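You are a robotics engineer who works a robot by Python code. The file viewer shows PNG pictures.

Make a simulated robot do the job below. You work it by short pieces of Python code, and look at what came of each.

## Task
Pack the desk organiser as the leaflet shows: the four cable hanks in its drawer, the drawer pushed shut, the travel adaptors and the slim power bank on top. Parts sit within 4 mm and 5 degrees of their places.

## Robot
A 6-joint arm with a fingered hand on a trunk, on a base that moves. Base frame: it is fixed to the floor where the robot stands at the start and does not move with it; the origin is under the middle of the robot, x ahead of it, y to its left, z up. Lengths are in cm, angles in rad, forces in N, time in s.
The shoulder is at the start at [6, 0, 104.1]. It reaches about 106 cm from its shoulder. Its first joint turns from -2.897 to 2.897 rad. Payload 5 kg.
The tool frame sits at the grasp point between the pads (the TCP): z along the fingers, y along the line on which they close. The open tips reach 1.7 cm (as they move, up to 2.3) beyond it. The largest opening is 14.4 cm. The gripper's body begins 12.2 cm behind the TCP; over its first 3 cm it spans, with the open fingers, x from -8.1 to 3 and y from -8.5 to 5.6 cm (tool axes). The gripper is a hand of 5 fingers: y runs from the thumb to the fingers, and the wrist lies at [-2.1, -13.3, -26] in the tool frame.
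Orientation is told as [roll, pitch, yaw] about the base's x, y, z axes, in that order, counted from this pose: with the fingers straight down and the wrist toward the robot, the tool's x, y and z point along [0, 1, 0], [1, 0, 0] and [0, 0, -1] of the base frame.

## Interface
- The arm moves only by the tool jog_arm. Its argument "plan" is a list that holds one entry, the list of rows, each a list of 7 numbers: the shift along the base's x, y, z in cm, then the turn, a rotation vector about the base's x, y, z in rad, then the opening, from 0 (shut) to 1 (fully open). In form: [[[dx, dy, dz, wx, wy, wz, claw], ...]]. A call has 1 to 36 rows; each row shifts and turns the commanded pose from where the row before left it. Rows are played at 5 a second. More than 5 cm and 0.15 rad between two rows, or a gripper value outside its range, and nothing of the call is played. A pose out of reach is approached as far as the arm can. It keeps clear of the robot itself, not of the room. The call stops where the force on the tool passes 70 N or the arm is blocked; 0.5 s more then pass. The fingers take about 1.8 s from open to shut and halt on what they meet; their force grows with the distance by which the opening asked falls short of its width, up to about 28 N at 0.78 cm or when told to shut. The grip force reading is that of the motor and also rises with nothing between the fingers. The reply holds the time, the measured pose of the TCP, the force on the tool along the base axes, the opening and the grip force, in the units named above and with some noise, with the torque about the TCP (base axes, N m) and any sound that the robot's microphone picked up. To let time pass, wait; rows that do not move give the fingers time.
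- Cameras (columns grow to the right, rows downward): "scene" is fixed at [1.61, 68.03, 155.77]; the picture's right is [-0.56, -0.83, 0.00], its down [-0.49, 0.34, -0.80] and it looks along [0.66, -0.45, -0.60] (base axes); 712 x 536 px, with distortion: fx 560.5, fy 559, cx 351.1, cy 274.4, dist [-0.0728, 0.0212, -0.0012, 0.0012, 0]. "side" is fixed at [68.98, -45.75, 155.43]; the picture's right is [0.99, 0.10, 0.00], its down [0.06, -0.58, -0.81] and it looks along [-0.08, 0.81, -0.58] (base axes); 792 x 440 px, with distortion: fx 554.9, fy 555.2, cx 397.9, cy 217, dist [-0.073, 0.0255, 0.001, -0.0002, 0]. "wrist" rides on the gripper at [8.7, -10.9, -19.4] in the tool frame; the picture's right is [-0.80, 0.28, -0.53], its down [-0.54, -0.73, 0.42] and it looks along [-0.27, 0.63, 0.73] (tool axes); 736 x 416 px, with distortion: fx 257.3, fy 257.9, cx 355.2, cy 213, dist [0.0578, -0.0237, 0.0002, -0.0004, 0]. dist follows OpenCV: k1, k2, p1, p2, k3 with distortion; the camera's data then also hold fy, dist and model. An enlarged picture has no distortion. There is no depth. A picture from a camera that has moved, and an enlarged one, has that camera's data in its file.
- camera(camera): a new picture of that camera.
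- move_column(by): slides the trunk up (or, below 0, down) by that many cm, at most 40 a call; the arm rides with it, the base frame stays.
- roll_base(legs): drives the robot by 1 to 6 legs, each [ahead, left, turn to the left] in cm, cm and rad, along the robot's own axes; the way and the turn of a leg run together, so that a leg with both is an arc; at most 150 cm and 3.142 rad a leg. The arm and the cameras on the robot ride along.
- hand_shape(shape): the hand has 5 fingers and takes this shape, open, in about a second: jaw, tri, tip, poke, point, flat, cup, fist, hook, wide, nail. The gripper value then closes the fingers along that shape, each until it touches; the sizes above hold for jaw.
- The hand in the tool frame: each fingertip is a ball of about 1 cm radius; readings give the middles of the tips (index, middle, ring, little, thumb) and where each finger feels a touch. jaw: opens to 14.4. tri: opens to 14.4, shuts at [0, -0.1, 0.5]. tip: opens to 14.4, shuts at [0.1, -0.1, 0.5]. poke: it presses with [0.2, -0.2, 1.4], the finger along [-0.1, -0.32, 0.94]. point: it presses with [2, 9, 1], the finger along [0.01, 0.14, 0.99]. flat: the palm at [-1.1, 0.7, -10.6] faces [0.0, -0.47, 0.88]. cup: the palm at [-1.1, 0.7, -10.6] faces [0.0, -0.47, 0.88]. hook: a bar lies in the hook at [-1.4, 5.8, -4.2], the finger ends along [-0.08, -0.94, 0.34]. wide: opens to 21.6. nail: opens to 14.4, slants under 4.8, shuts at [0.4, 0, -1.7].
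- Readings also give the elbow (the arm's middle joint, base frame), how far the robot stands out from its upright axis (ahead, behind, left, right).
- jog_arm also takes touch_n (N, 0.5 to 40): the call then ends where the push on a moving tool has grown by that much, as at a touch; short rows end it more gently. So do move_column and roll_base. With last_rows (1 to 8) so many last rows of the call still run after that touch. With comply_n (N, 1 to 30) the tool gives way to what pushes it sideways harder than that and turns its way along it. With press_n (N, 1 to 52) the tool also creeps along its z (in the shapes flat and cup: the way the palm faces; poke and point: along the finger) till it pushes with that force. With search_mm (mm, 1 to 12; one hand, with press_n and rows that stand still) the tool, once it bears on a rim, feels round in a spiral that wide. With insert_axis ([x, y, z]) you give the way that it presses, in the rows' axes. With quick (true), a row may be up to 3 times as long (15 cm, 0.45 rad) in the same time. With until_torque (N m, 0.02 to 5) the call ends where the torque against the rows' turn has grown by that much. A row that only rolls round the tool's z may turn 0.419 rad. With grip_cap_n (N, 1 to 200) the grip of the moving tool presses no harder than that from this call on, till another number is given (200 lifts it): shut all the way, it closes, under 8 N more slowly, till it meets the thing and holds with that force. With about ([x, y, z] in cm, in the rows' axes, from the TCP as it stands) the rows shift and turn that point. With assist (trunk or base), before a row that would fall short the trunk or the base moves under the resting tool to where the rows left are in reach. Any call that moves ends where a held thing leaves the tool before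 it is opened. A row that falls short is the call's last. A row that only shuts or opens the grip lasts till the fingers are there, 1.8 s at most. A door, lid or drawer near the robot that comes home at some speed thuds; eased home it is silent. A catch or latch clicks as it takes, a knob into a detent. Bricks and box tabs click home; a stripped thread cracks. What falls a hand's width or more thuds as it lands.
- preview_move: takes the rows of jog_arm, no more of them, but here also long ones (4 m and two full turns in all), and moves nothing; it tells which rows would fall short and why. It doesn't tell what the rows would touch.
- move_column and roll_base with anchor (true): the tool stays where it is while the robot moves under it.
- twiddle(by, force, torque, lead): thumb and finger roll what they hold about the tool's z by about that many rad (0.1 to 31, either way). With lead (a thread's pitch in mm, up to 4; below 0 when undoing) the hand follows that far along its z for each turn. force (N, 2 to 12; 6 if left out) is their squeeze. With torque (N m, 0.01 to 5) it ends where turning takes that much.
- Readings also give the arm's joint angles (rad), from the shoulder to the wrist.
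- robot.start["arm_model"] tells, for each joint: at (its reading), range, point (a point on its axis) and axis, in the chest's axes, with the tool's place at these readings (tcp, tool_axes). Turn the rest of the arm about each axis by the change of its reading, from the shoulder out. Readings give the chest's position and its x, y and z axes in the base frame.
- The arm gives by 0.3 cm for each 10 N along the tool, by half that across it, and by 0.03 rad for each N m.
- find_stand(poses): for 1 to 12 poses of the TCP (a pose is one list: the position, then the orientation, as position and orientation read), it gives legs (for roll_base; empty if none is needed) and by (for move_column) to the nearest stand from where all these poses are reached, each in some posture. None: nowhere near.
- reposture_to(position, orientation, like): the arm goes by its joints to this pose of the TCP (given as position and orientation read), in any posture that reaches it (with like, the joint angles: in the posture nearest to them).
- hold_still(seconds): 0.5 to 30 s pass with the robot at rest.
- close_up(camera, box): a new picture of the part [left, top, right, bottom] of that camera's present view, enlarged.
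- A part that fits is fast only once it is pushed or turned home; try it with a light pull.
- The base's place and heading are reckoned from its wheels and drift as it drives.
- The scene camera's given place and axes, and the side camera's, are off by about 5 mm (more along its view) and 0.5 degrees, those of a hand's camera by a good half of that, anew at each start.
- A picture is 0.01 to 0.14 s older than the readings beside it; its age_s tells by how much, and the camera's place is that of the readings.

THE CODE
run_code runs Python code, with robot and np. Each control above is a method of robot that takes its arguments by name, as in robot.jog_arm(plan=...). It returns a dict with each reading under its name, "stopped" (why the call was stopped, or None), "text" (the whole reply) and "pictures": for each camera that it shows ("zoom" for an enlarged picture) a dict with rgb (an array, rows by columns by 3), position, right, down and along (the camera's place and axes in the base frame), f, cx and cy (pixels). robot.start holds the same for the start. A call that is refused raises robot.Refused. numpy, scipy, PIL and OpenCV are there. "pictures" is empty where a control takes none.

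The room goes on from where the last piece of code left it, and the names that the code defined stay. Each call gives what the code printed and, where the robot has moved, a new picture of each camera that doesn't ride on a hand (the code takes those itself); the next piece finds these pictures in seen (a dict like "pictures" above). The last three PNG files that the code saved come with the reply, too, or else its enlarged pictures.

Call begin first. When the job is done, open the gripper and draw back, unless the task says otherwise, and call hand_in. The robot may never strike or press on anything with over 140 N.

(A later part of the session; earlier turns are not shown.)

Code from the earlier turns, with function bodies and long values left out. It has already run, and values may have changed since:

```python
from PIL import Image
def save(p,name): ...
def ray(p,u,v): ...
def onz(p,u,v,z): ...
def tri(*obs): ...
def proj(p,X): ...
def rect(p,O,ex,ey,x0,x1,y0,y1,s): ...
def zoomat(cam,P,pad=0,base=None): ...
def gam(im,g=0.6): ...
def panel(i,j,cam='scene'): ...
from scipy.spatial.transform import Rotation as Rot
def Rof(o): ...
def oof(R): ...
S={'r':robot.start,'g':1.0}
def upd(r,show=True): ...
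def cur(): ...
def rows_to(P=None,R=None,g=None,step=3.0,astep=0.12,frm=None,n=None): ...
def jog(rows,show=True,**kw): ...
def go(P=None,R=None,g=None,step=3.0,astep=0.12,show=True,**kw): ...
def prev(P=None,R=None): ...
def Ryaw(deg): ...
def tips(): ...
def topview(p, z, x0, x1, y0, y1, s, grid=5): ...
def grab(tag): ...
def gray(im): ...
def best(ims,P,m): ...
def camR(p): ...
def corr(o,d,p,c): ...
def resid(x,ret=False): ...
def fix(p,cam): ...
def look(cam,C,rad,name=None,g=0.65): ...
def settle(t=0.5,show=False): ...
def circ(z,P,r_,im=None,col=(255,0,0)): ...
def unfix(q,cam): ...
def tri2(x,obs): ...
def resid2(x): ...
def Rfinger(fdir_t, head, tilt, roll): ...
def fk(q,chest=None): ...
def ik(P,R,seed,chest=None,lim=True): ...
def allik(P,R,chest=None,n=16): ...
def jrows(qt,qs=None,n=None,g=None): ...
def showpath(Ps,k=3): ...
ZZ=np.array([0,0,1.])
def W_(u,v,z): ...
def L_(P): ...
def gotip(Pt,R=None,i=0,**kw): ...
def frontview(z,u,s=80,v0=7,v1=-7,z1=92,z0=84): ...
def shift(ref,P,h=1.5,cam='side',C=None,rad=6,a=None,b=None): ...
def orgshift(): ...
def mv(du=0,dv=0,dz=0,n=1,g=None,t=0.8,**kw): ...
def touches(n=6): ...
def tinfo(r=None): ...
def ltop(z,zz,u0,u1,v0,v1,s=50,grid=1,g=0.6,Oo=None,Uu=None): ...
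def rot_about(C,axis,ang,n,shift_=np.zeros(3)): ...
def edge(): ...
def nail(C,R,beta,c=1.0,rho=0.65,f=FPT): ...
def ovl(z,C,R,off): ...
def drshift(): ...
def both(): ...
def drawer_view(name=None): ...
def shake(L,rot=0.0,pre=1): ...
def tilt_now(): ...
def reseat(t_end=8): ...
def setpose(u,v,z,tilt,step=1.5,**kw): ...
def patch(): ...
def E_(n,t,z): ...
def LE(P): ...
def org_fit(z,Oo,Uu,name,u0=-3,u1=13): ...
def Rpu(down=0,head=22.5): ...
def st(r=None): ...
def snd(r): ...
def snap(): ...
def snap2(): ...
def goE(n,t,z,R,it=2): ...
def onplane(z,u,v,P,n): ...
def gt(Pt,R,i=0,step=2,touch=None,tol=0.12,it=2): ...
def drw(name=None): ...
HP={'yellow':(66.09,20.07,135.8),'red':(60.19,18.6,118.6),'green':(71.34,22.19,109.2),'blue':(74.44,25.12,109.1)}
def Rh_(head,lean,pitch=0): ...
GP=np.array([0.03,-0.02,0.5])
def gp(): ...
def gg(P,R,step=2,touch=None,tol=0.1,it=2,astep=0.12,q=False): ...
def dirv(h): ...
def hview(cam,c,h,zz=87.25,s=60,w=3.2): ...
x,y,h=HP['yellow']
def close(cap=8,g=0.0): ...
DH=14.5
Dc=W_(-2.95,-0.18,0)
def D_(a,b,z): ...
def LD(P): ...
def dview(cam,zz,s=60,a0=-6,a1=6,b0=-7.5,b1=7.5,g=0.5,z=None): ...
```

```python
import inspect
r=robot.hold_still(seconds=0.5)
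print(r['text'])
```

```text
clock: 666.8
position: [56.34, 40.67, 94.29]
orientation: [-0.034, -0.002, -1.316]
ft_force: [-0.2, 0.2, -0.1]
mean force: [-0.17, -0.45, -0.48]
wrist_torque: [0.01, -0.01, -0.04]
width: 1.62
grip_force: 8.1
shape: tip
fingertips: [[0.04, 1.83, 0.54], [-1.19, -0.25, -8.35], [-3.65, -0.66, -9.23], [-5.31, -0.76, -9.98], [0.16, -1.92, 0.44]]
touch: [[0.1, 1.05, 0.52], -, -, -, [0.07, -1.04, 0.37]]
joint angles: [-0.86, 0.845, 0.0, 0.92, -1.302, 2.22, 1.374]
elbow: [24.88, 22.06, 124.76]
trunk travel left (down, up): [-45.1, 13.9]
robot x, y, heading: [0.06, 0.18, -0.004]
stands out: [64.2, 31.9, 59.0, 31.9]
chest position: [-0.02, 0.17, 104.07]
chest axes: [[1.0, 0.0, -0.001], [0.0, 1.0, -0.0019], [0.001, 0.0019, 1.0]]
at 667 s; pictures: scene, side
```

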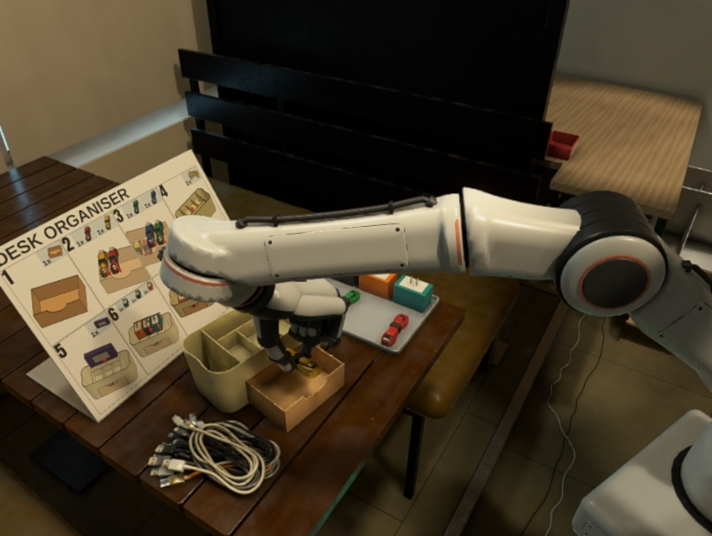

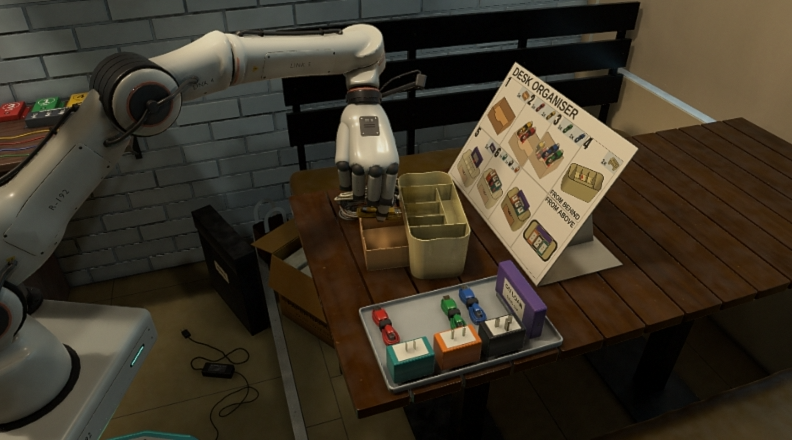

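```python
gg(D_(-1.4,0.3,92.0),Rh_(DH,-2),step=1,touch=2.0)
print(LD(gp()))
z=look('side',D_(-1,0,90),9,'a.png')
z=look('scene',D_(-1,0,90),9,'b.png')
r=robot.camera(camera='wrist'); Image.fromarray(gam(r['pictures']['wrist']['rgb'],0.65)).save('c.png')
```

```text
gp [56.47 41.11 91.96] local [-4.29  0.15 91.96] F [-0.04, 0.1, -0.04] w 1.62
[-1.33  0.38 91.96]
at 670 s; pictures: scene, side, a.png, b.png, c.png
```

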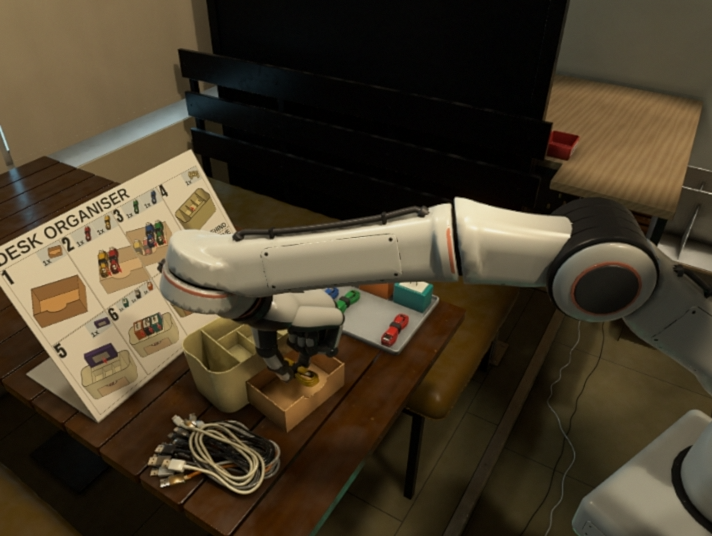

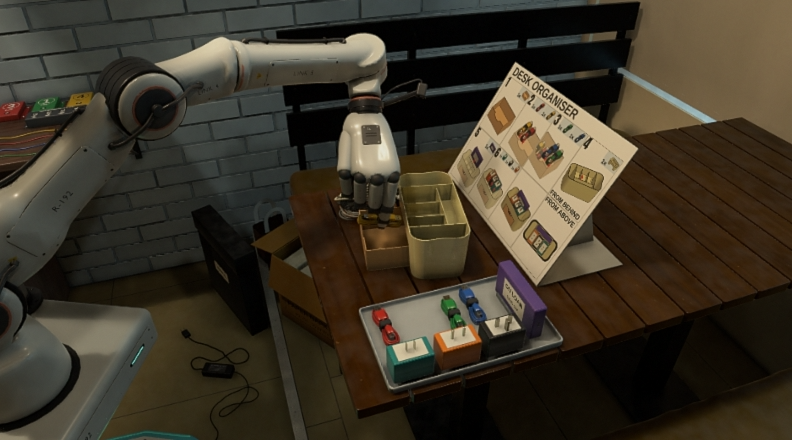

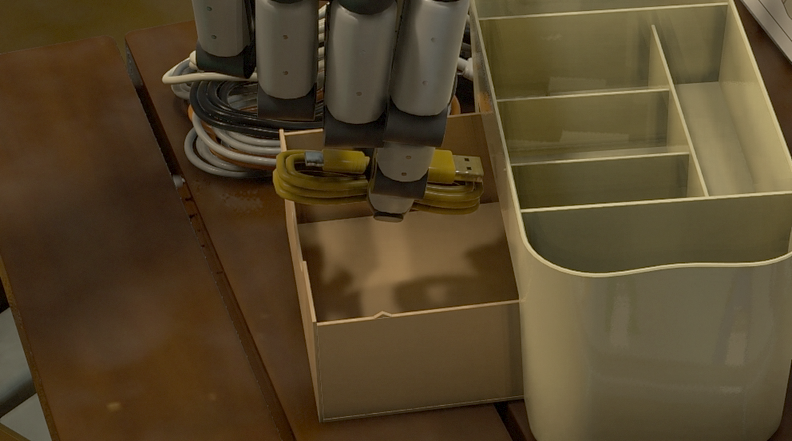

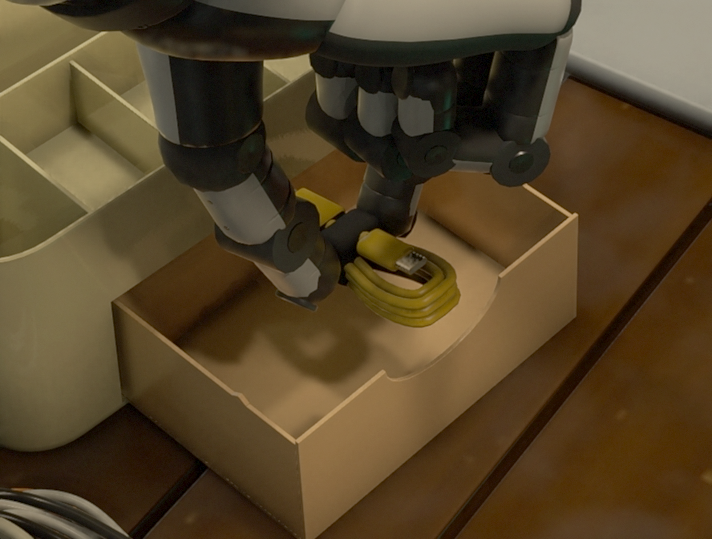

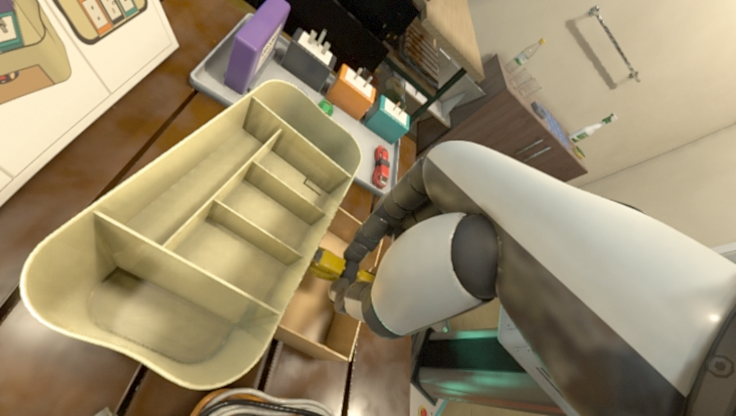

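```python
st=gg(D_(-1.4,0.2,90.2),Rh_(DH,-2),step=0.6,touch=1.5)
print(LD(gp()))
if not st:
    st=gg(D_(-0.3,0.2,89.9),Rh_(DH,-1),step=0.5,touch=1.5)
print(LD(gp()))
z=look('side',D_(-1,0,90),9,'a.png')
z=look('scene',D_(-1,0,90),9,'b.png')
```

```text
gp [56.56 41.   90.21] local [-4.24  0.02 90.21] F [0.13, -0.11, -0.2] w 1.62
[-1.28  0.25 90.21]
gp [57.56 41.23 89.98] local [-3.21  0.03 89.98] F [0.02, 0.21, -0.36] w 1.62
[-0.25  0.22 89.98]
at 675 s; pictures: scene, side, a.png, b.png
```

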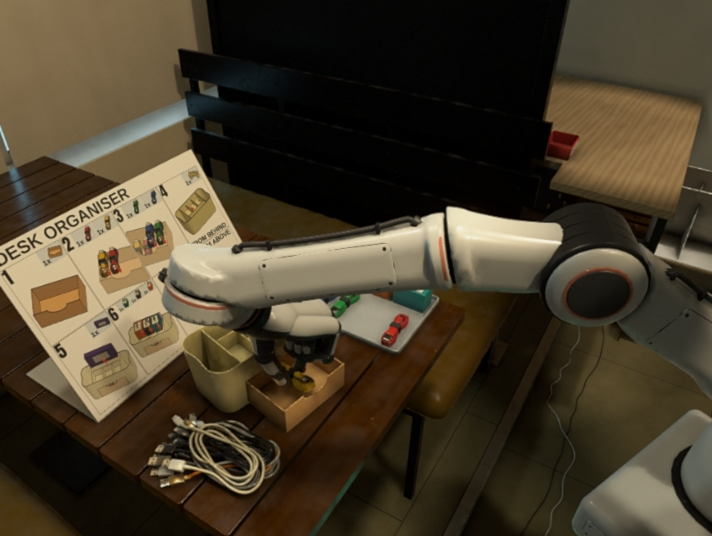

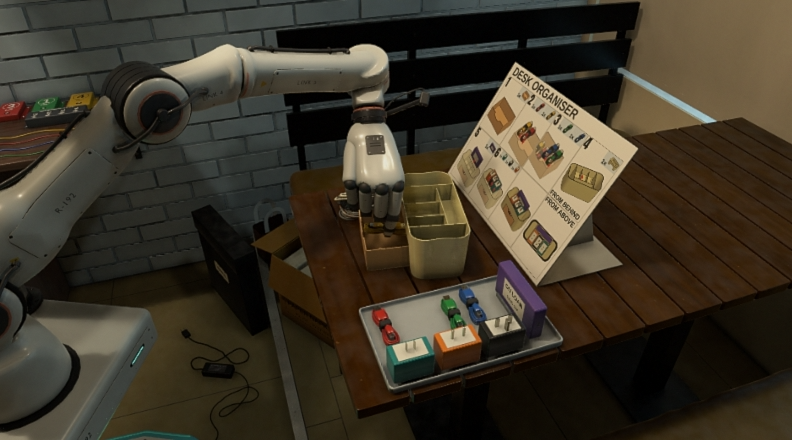

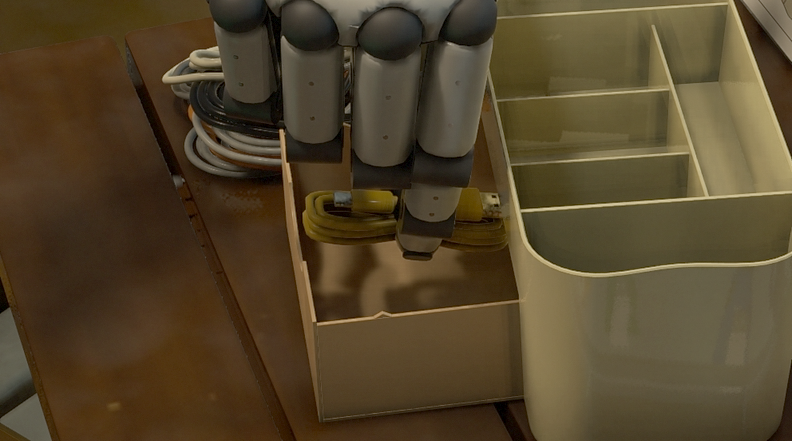

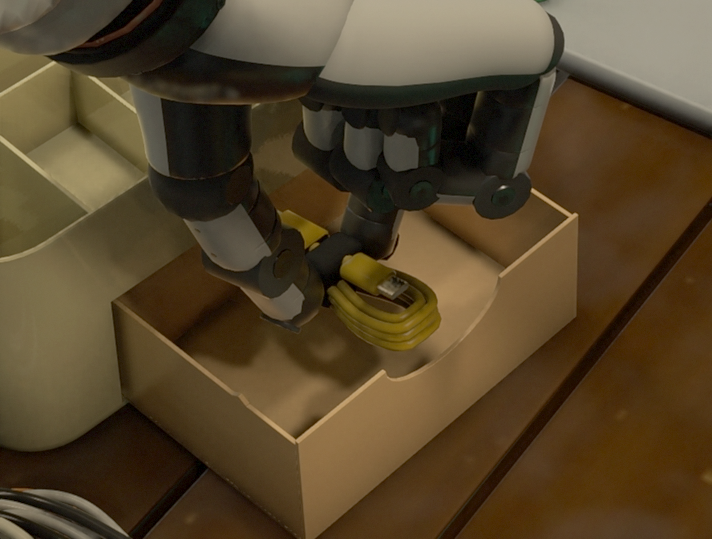

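```python
st=gg(D_(-0.05,0.4,88.6),Rh_(DH,4),step=0.6,touch=1.5,astep=0.04)
print(LD(gp()))
if not st:
    st=gg(D_(0.05,0.9,87.4),Rh_(DH,10),step=0.5,touch=1.5,astep=0.04)
print(LD(gp()))
z=look('side',D_(-1,0,90),9,'a.png')
z=look('scene',D_(-1,0,90),9,'b.png')
r=robot.camera(camera='wrist'); Image.fromarray(gam(r['pictures']['wrist']['rgb'],0.65)).save('c.png')
```

```text
gp [57.75 41.59 88.58] local [-2.95  0.34 88.58] F [0.02, 0.18, 0.03] w 1.62
[ 0.02  0.52 88.58]
gp [57.75 41.95 87.34] local [-2.87  0.7  87.34] F [-0.12, 0.13, -0.24] w 1.62
[ 0.11  0.87 87.34]
at 680 s; pictures: scene, side, a.png, b.png, c.png
```

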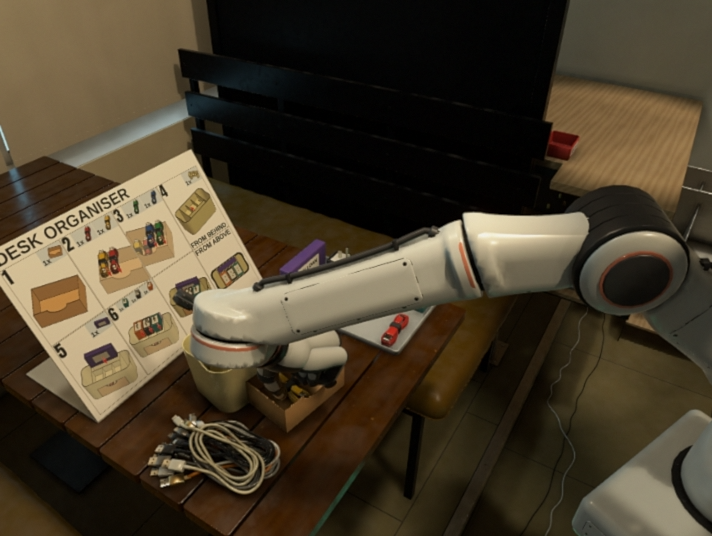

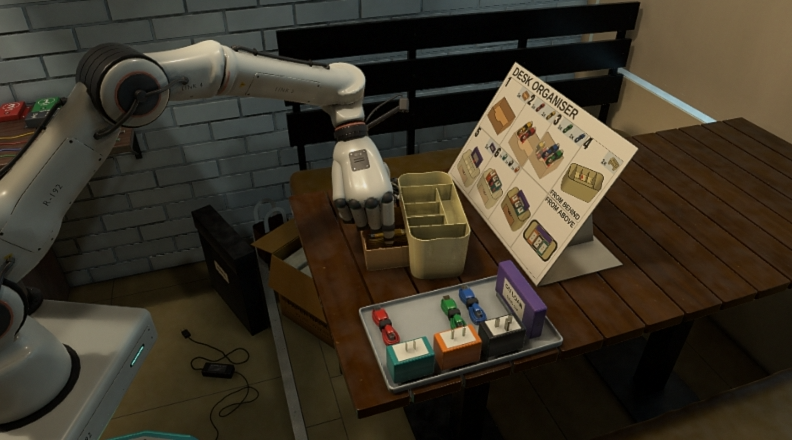

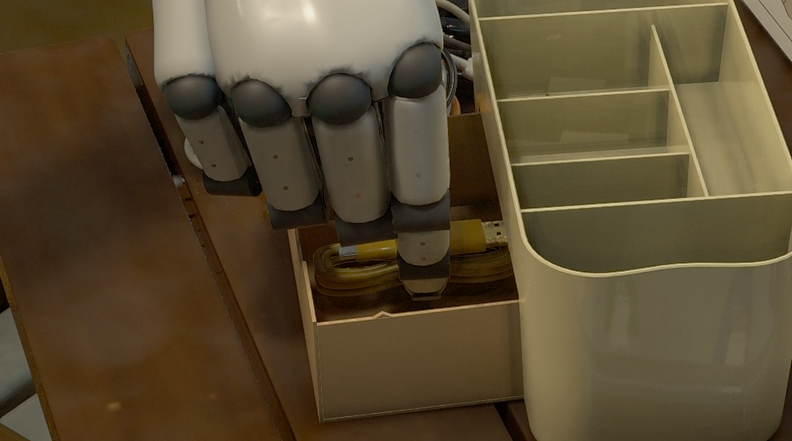

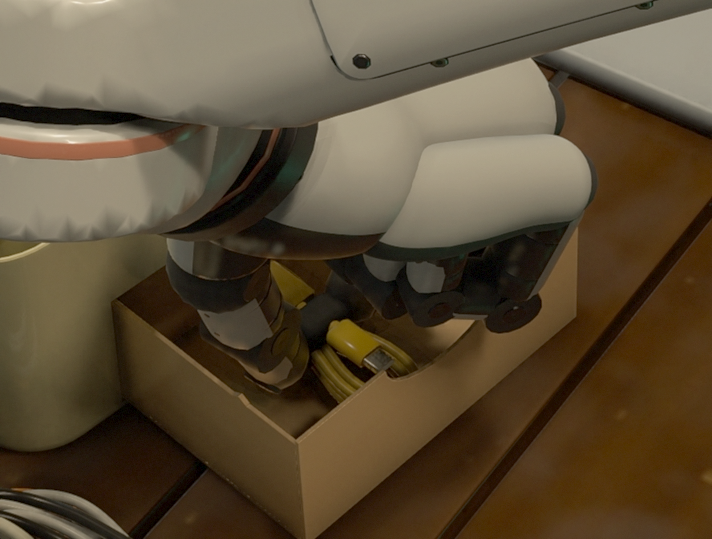

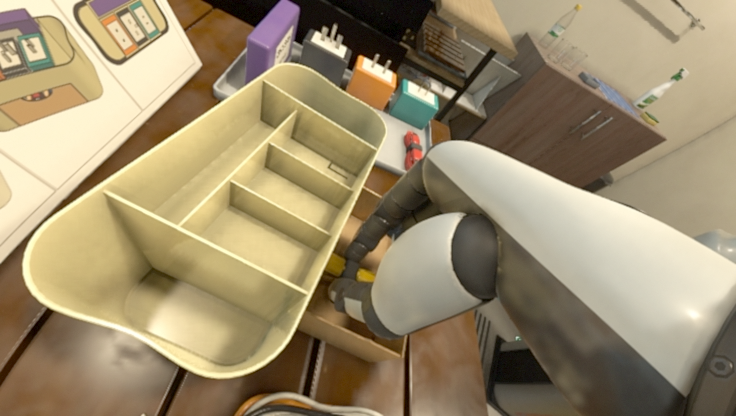

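```python
st=gg(D_(0.1,1.3,86.9),Rh_(DH,10),step=0.3,touch=1.2)
print(LD(gp()))
if not st:
    st=gg(D_(0.1,1.3,86.65),Rh_(DH,10),step=0.15,touch=1.0,it=1)
print(LD(gp()), S['r']['touch'])
z=look('side',D_(-1,0,90),9,'a.png')
z=look('scene',D_(-1,2,89),7,'b.png')
z=look('wrist',D_(0,3,88),7,'c.png')
```

```text
gp [57.67 42.42 86.77] local [-2.85  1.17 86.77] F [0.17, 0.27, -0.42] w 1.62
[ 0.15  1.35 86.77]
gp [57.62 42.38 86.85] local [-2.91  1.14 86.85] F [0.19, 0.42, -0.3] w 1.62
[ 0.09  1.32 86.85] [[0.26, 0.95, 0.64], None, None, None, [0.1, -0.99, 0.38]]
at 684 s; pictures: scene, side, a.png, b.png, c.png
```

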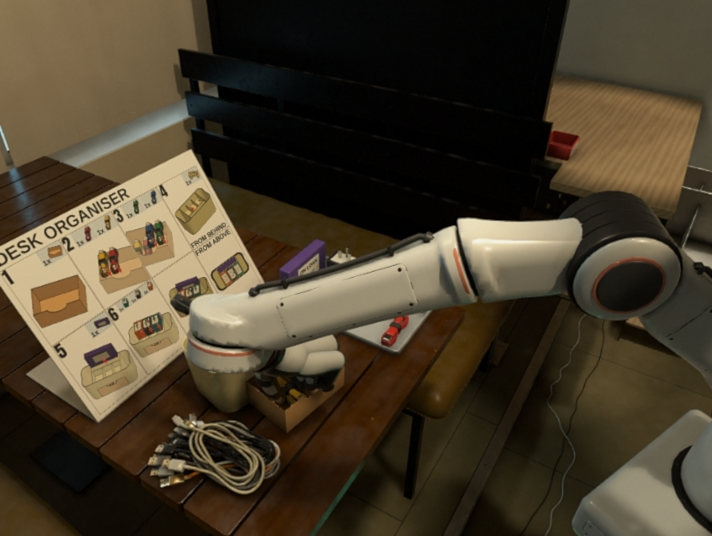

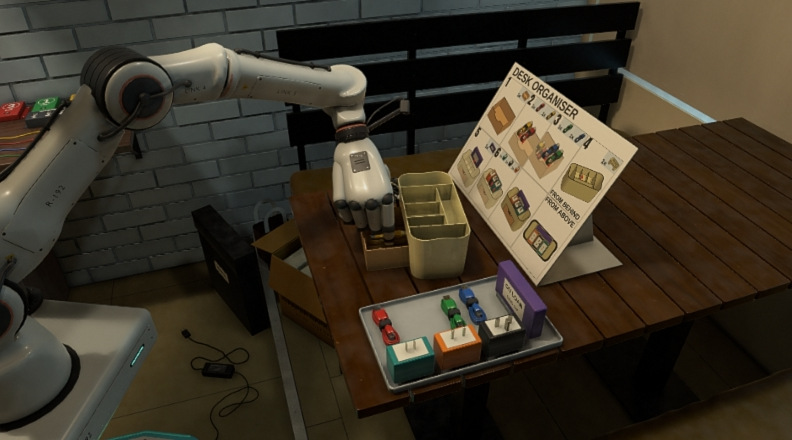

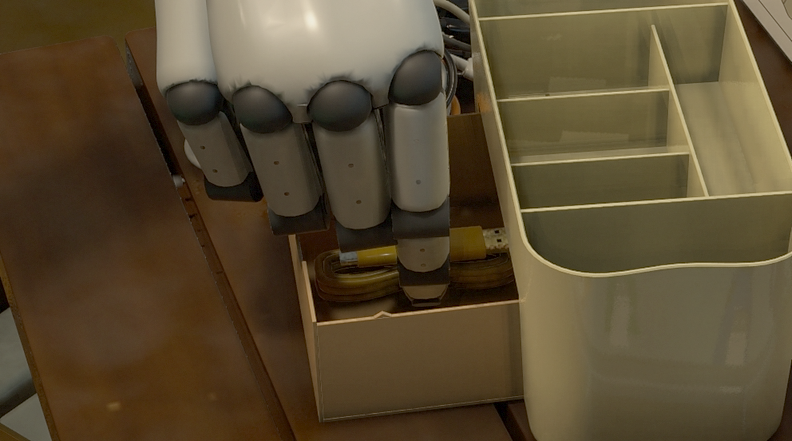

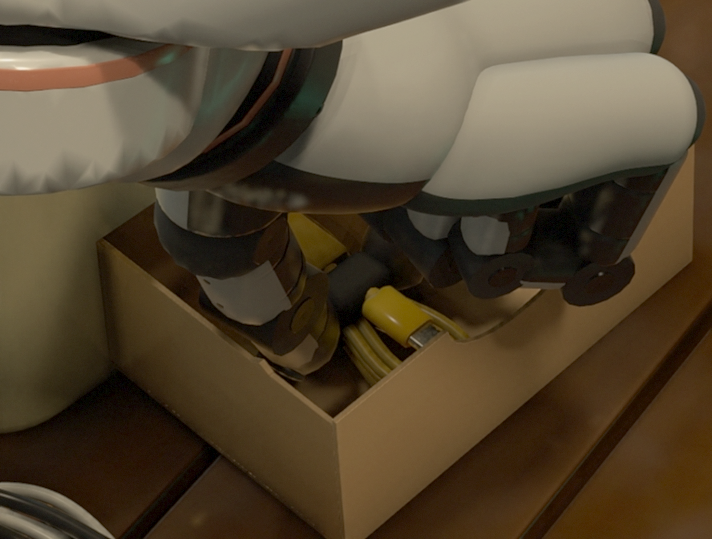

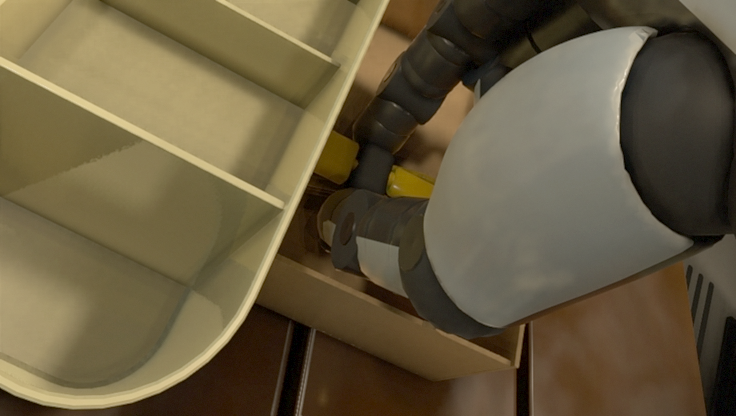

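```python
for k in range(4):
    jog([[0,0,-0.1,0,0,0,0]],show=False); r=settle(0.6)
    print(LD(gp()),r['mean force'],r['wrist_torque'],r['touch'])
    if r['mean force'][2]>0.4: break
```

```text
[ 0.11  1.34 86.67] [-0.05, 0.01, 0.88] [-0.02, -0.02, 0.0] [[0.19, 1.02, 0.56], None, None, None, [0.15, -0.98, 0.46]]
at 685 s; pictures: scene, side
```

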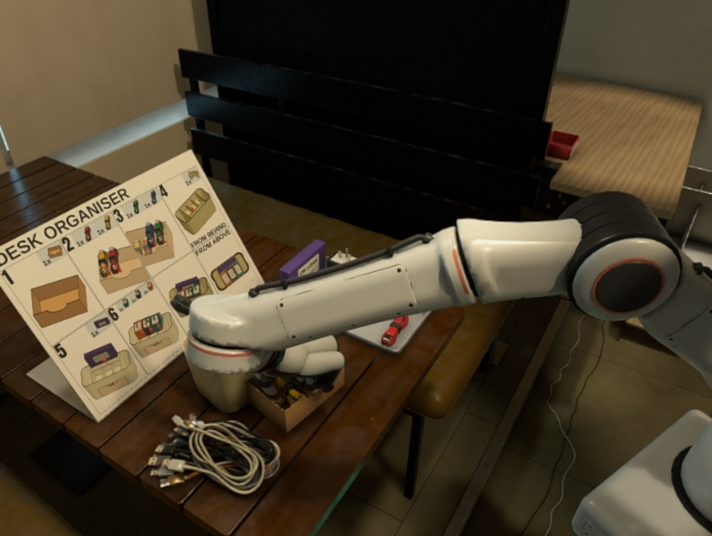

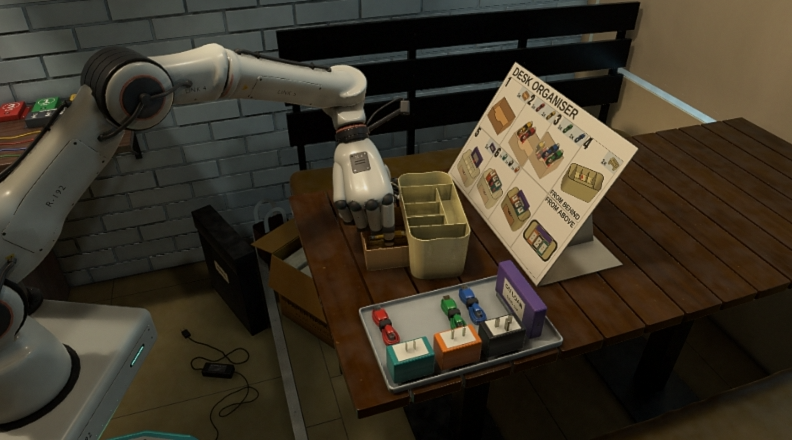

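```python
r=jog([[0,0,0,0,0,0,0.15]],show=False); r=jog([[0,0,0.05,0,0,0,0.18]],show=False); r=settle(0.5); print(r['width'],r['mean force'],r['touch'],r['fingertips'][0],r['fingertips'][4])
st=gg(D_(0.1,1.3,89.0),Rh_(DH,10),step=0.6,touch=2,it=1)
st=gg(D_(-0.5,1.0,93.0),Rh_(DH,10),step=1.5,it=1)
st=gg(D_(-3,1.0,99.0),Rh_(DH,10),step=2,it=1)
z=look('side',D_(-1,0,88),9,'a.png')
z=look('scene',D_(-1,2,88),7,'b.png')
Image.fromarray(dview('wrist',87.3)).save('c.png')
```

```text
Traceback (most recent call last):
  File "code89", line 1, in <module>
    r=jog([[0,0,0,0,0,0,0.15]],show=False); r=jog([[0,0,0.05,0,0,0,0.18]],show=False); r=settle(0.5); print(r['width'],r['mean force'],r['touch'],r['fingertips'][0],r['fingertips'][4])
                                                                                                                                       ~^^^^^^^^^
KeyError: 'touch'
at 687 s; pictures: scene, side
```

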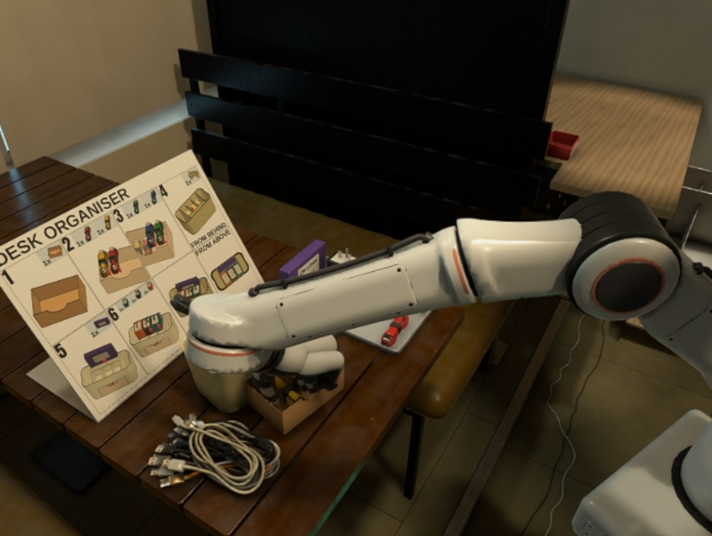

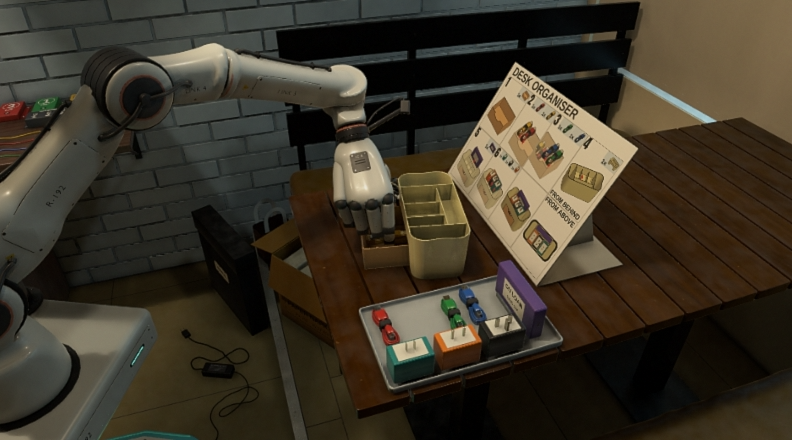

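```python
r=S['r'];print(r['width'],r['mean force'],r['fingertips'][0],r['fingertips'][4])
z=look('scene',D_(-1,2,89),7,'a.png')
st=gg(D_(0.1,1.3,89.0),Rh_(DH,10),step=0.6,touch=2,it=1)
st=gg(D_(-0.5,1.0,93.0),Rh_(DH,10),step=1.5,it=1)
st=gg(D_(-3,1.0,99.0),Rh_(DH,10),step=2,it=1)
z=look('side',D_(-1,0,88),9,'b.png')
Image.fromarray(dview('wrist',90.25,a0=-7)).save('c.png')
```

```text
2.63 [-0.45, -0.13, -0.59] [0.15, 2.38, 0.59] [0.0, -2.44, 0.37]
gp [57.71 42.32 88.91] local [-2.83  1.06 88.91] F [-0.38, 0.15, -0.31] w 2.63
gp [57.23 41.95 93.08] local [-3.38  0.81 93.08] F [-0.13, 0.39, -0.06] w 2.63
gp [54.47 41.43 98.95] local [-6.19  0.89 98.95] F [0.06, -0.01, -0.14] w 2.63
at 692 s; pictures: scene, side, a.png, b.png, c.png
```

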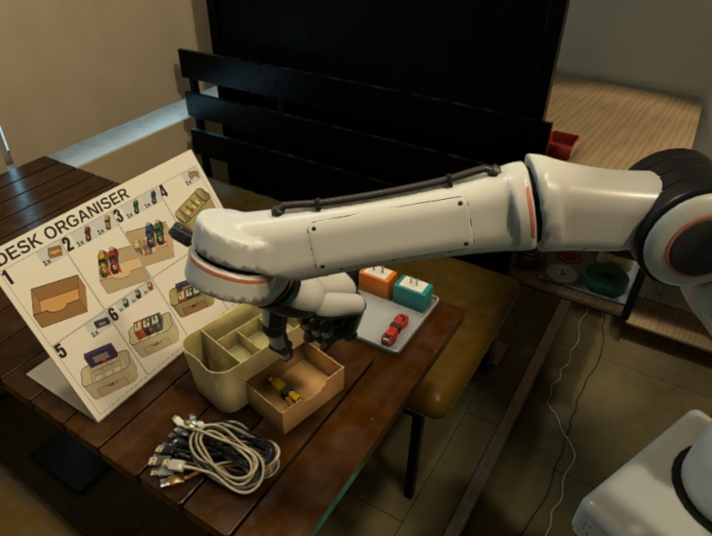

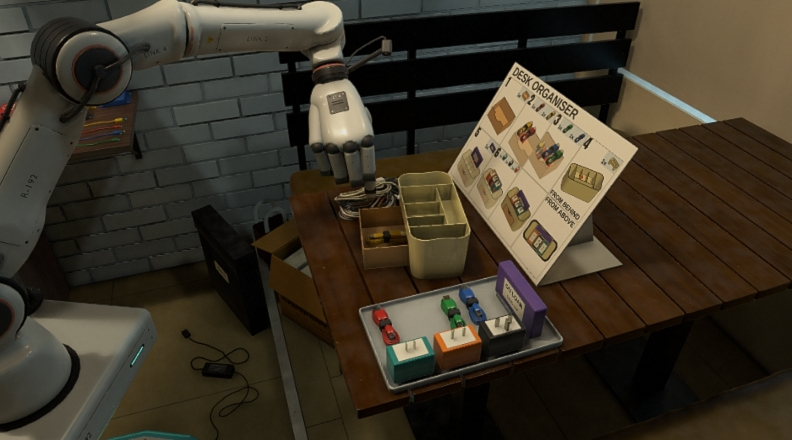

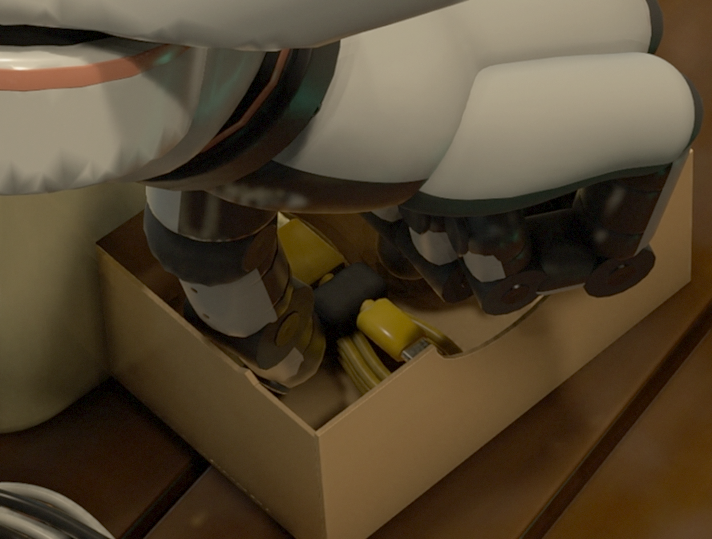

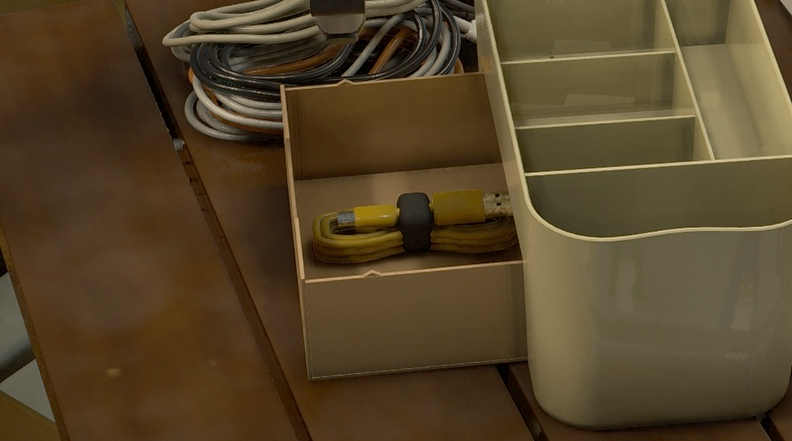

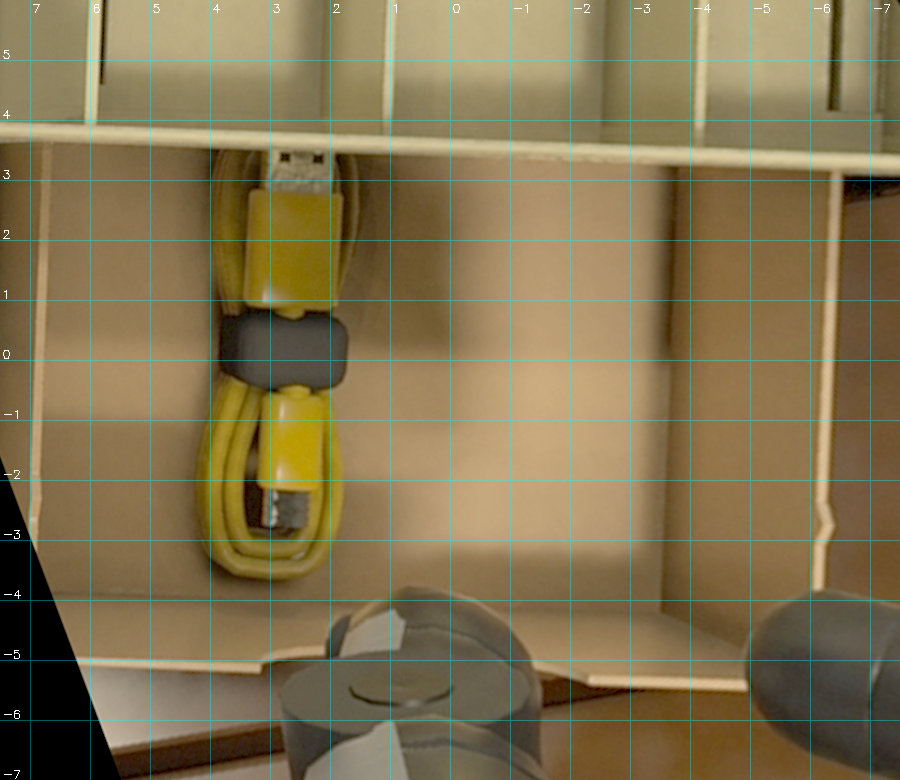

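```python
Dc=D_(-0.15,0.3,0); DH=12.5
print(L_(Dc))
w=fix(robot.camera(camera='wrist')['pictures']['wrist'],'wrist'); print('cam',LD(w['position']))
gg(D_(-6.5,-1.0,99.5),Rh_(DH,10),step=2,it=1)
w=fix(robot.camera(camera='wrist')['pictures']['wrist'],'wrist'); print('cam',LD(w['position']))
def tri3(zz,**kw):
    return [dview(c,zz,**kw) for c in ('wrist','side','scene')]
ims=tri3(90.25,s=50,a0=-7,a1=5)
Image.fromarray(np.hstack(ims[:2])).save('a.png'); Image.fromarray(ims[2]).save('b.png')
ims=tri3(87.3,s=50,a0=-7,a1=5)
Image.fromarray(np.hstack(ims[:2])).save('c.png')
```

```text
[-3.11  0.11  0.  ]
cam [  1.81  11.84 120.15]
gp [51.49 38.79 99.37] local [-9.66 -1.05 99.37] F [0.37, -0.34, -0.01] w 2.63
cam [ -1.18   9.78 120.58]
at 694 s; pictures: scene, side, a.png, b.png, c.png
```

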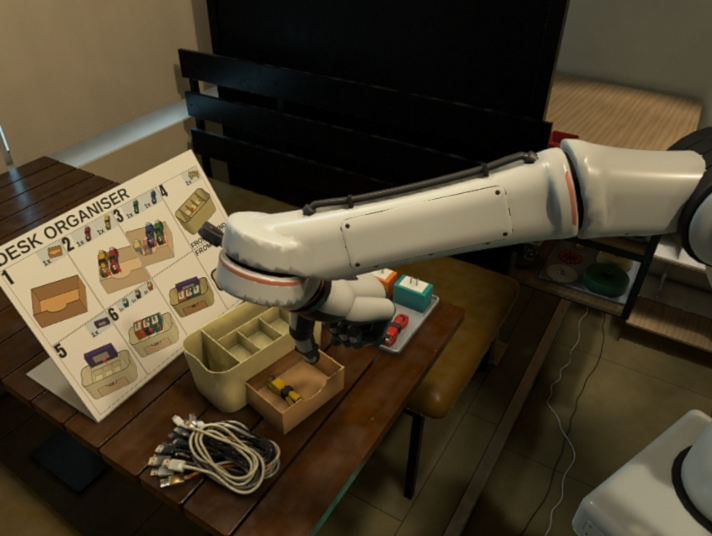

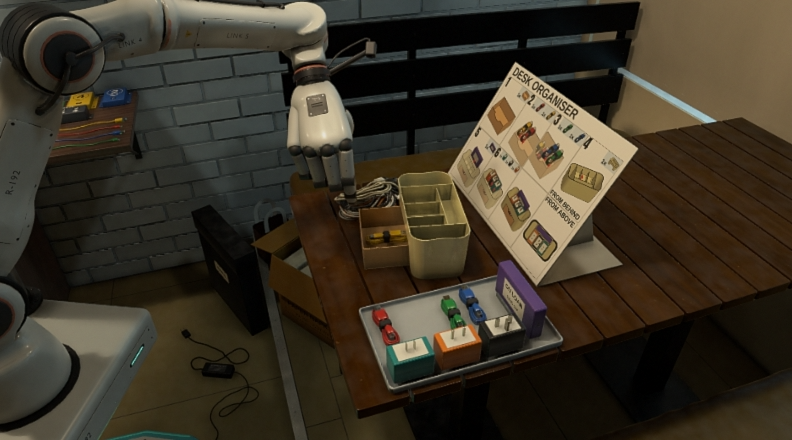

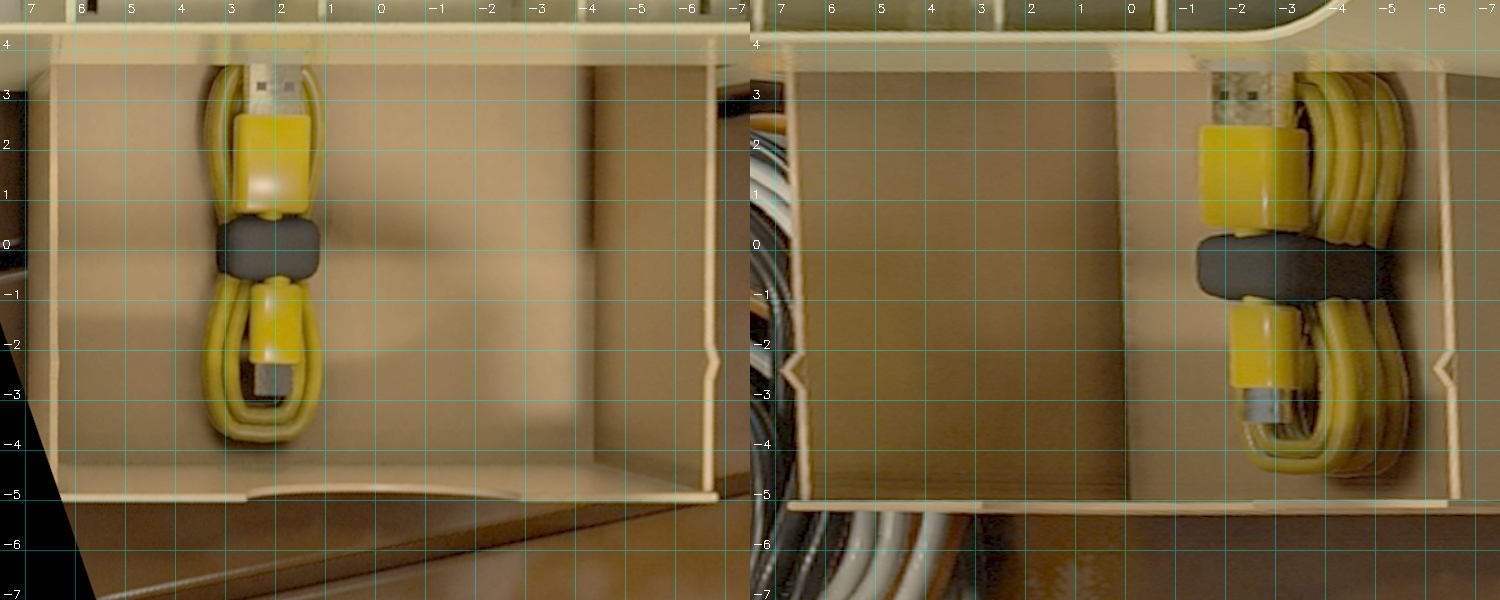

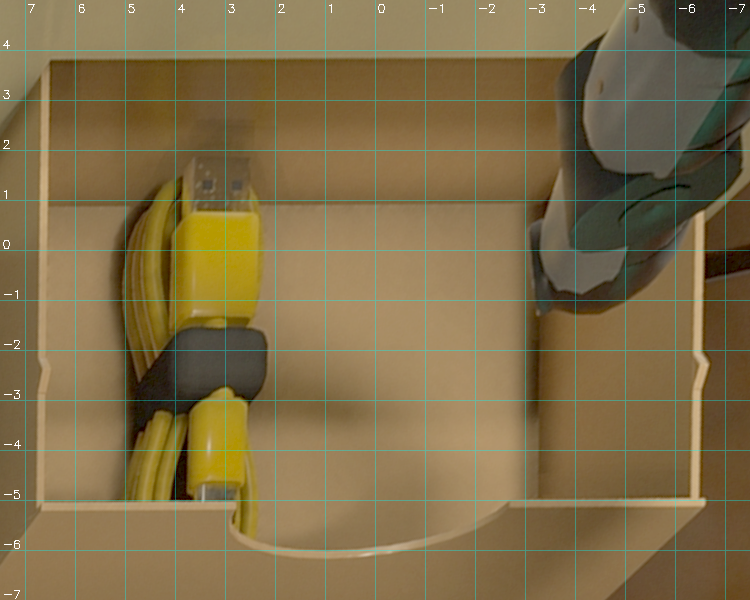

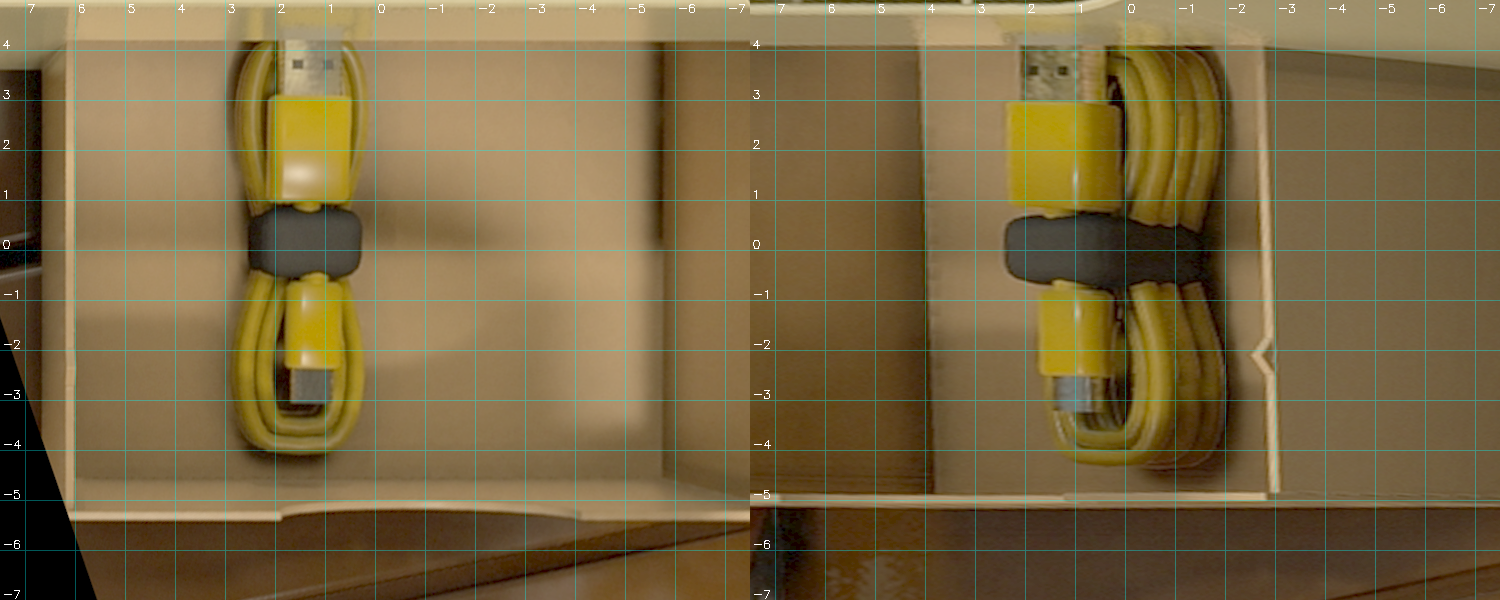

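```python
gg(D_(-4,4,103),Rh_(DH,10),step=2,it=1)
go(g=1.0,show=False); jog([[0,0,0,0,0,0,1.0]]*3,show=False); settle()
print(S['r']['fingertips'])
RP=Rh_(DH,9,19)
gt(D_(-0.5,-1.5,97),RP,0,step=2)
print(LD(tips()),S['r']['joint angles'])
z=look('side',D_(-1,3,95),14,'a.png')
z=look('scene',D_(-1,5,95),14,'b.png')
r=robot.camera(camera='wrist'); Image.fromarray(gam(r['pictures']['wrist']['rgb'],0.65)).save('c.png')
```

```text
gp [ 53.06  44.49 102.97] local [ -6.91   4.18 102.97] F [0.22, -0.12, 0.13] w 2.63
[[0.18, 8.08, 0.32], [-1.23, -0.52, -6.7], [-3.6, -0.97, -7.84], [-5.19, -1.06, -8.8], [-0.06, -8.35, 0.32]]
tip [-3.57 -1.41 97.15] [0.0, -0.03, 0.15]
[[ -0.47  -1.52  97.15]
 [ -2.94   4.41 106.31]
 [ -5.46   4.6  107.17]
 [ -7.18   4.46 107.86]
 [ -0.65  14.01 102.5 ]] [-0.862, 0.639, 0.0, 1.068, -0.913, 1.848, 1.737]
at 704 s; pictures: scene, side, a.png, b.png, c.png
```

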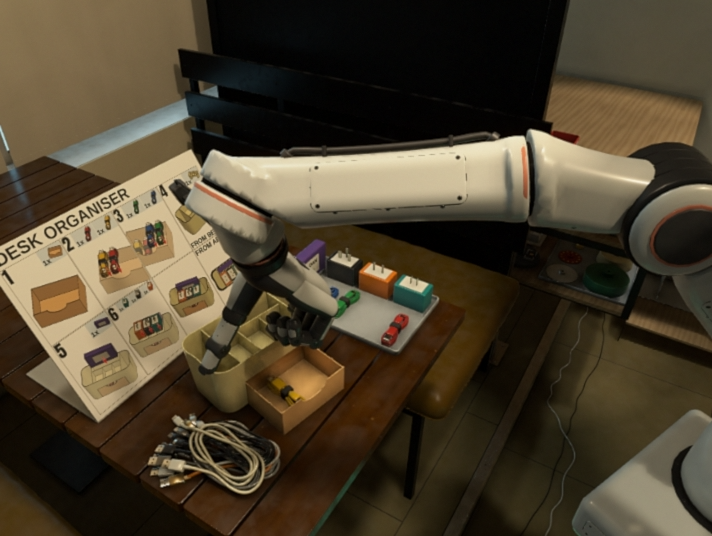

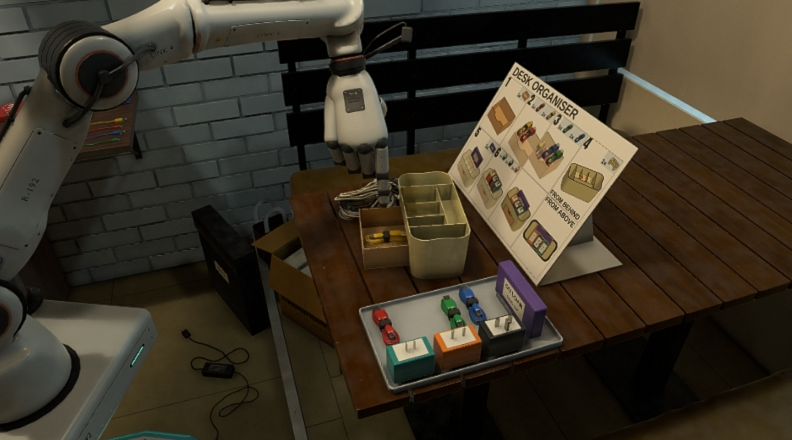

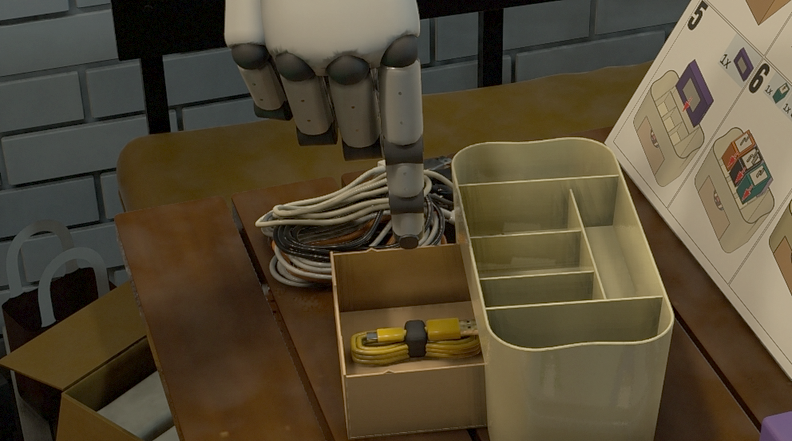

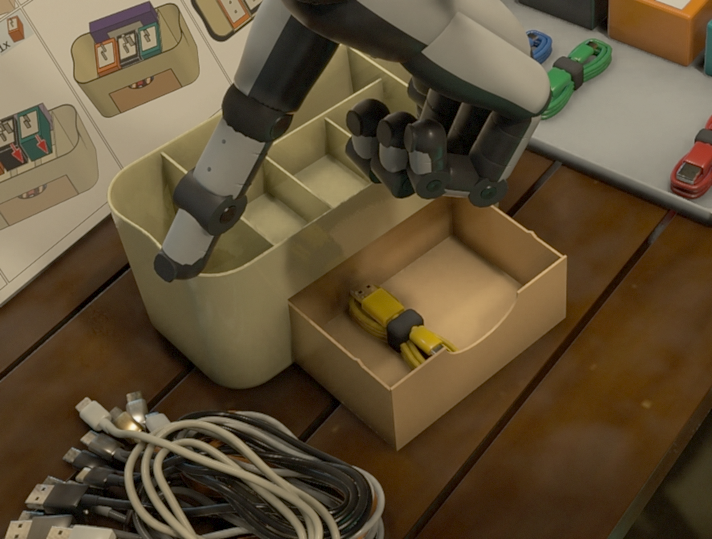

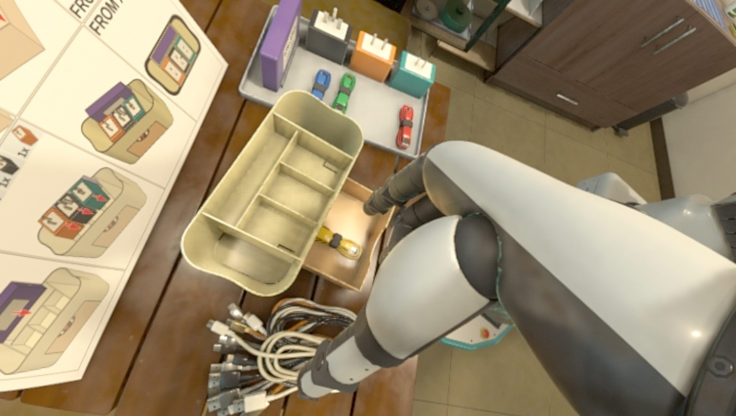

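```python
gt(D_(0.1,-1.5,90),RP,0,step=1.5,touch=2,it=1)
gt(D_(0.1,-1.4,86.85),RP,0,step=0.8,touch=1.5)
print(LD(tips()))
ims=tri3(87.3,s=50,a0=-7,a1=5)
Image.fromarray(np.hstack(ims[:2])).save('a.png'); 
z=look('scene',D_(-1,3,89),9,'b.png')
```

```text
tip [-2.91 -1.28 89.86] [0.41, 0.2, 0.18]
tip [-2.92 -1.2  86.95] [0.14, 0.11, -0.29]
[[ 0.19 -1.31 86.95]
 [-2.33  4.69 96.05]
 [-4.85  4.86 96.91]
 [-6.57  4.72 97.61]
 [-0.12 14.28 92.16]]
at 712 s; pictures: scene, side, a.png, b.png
```

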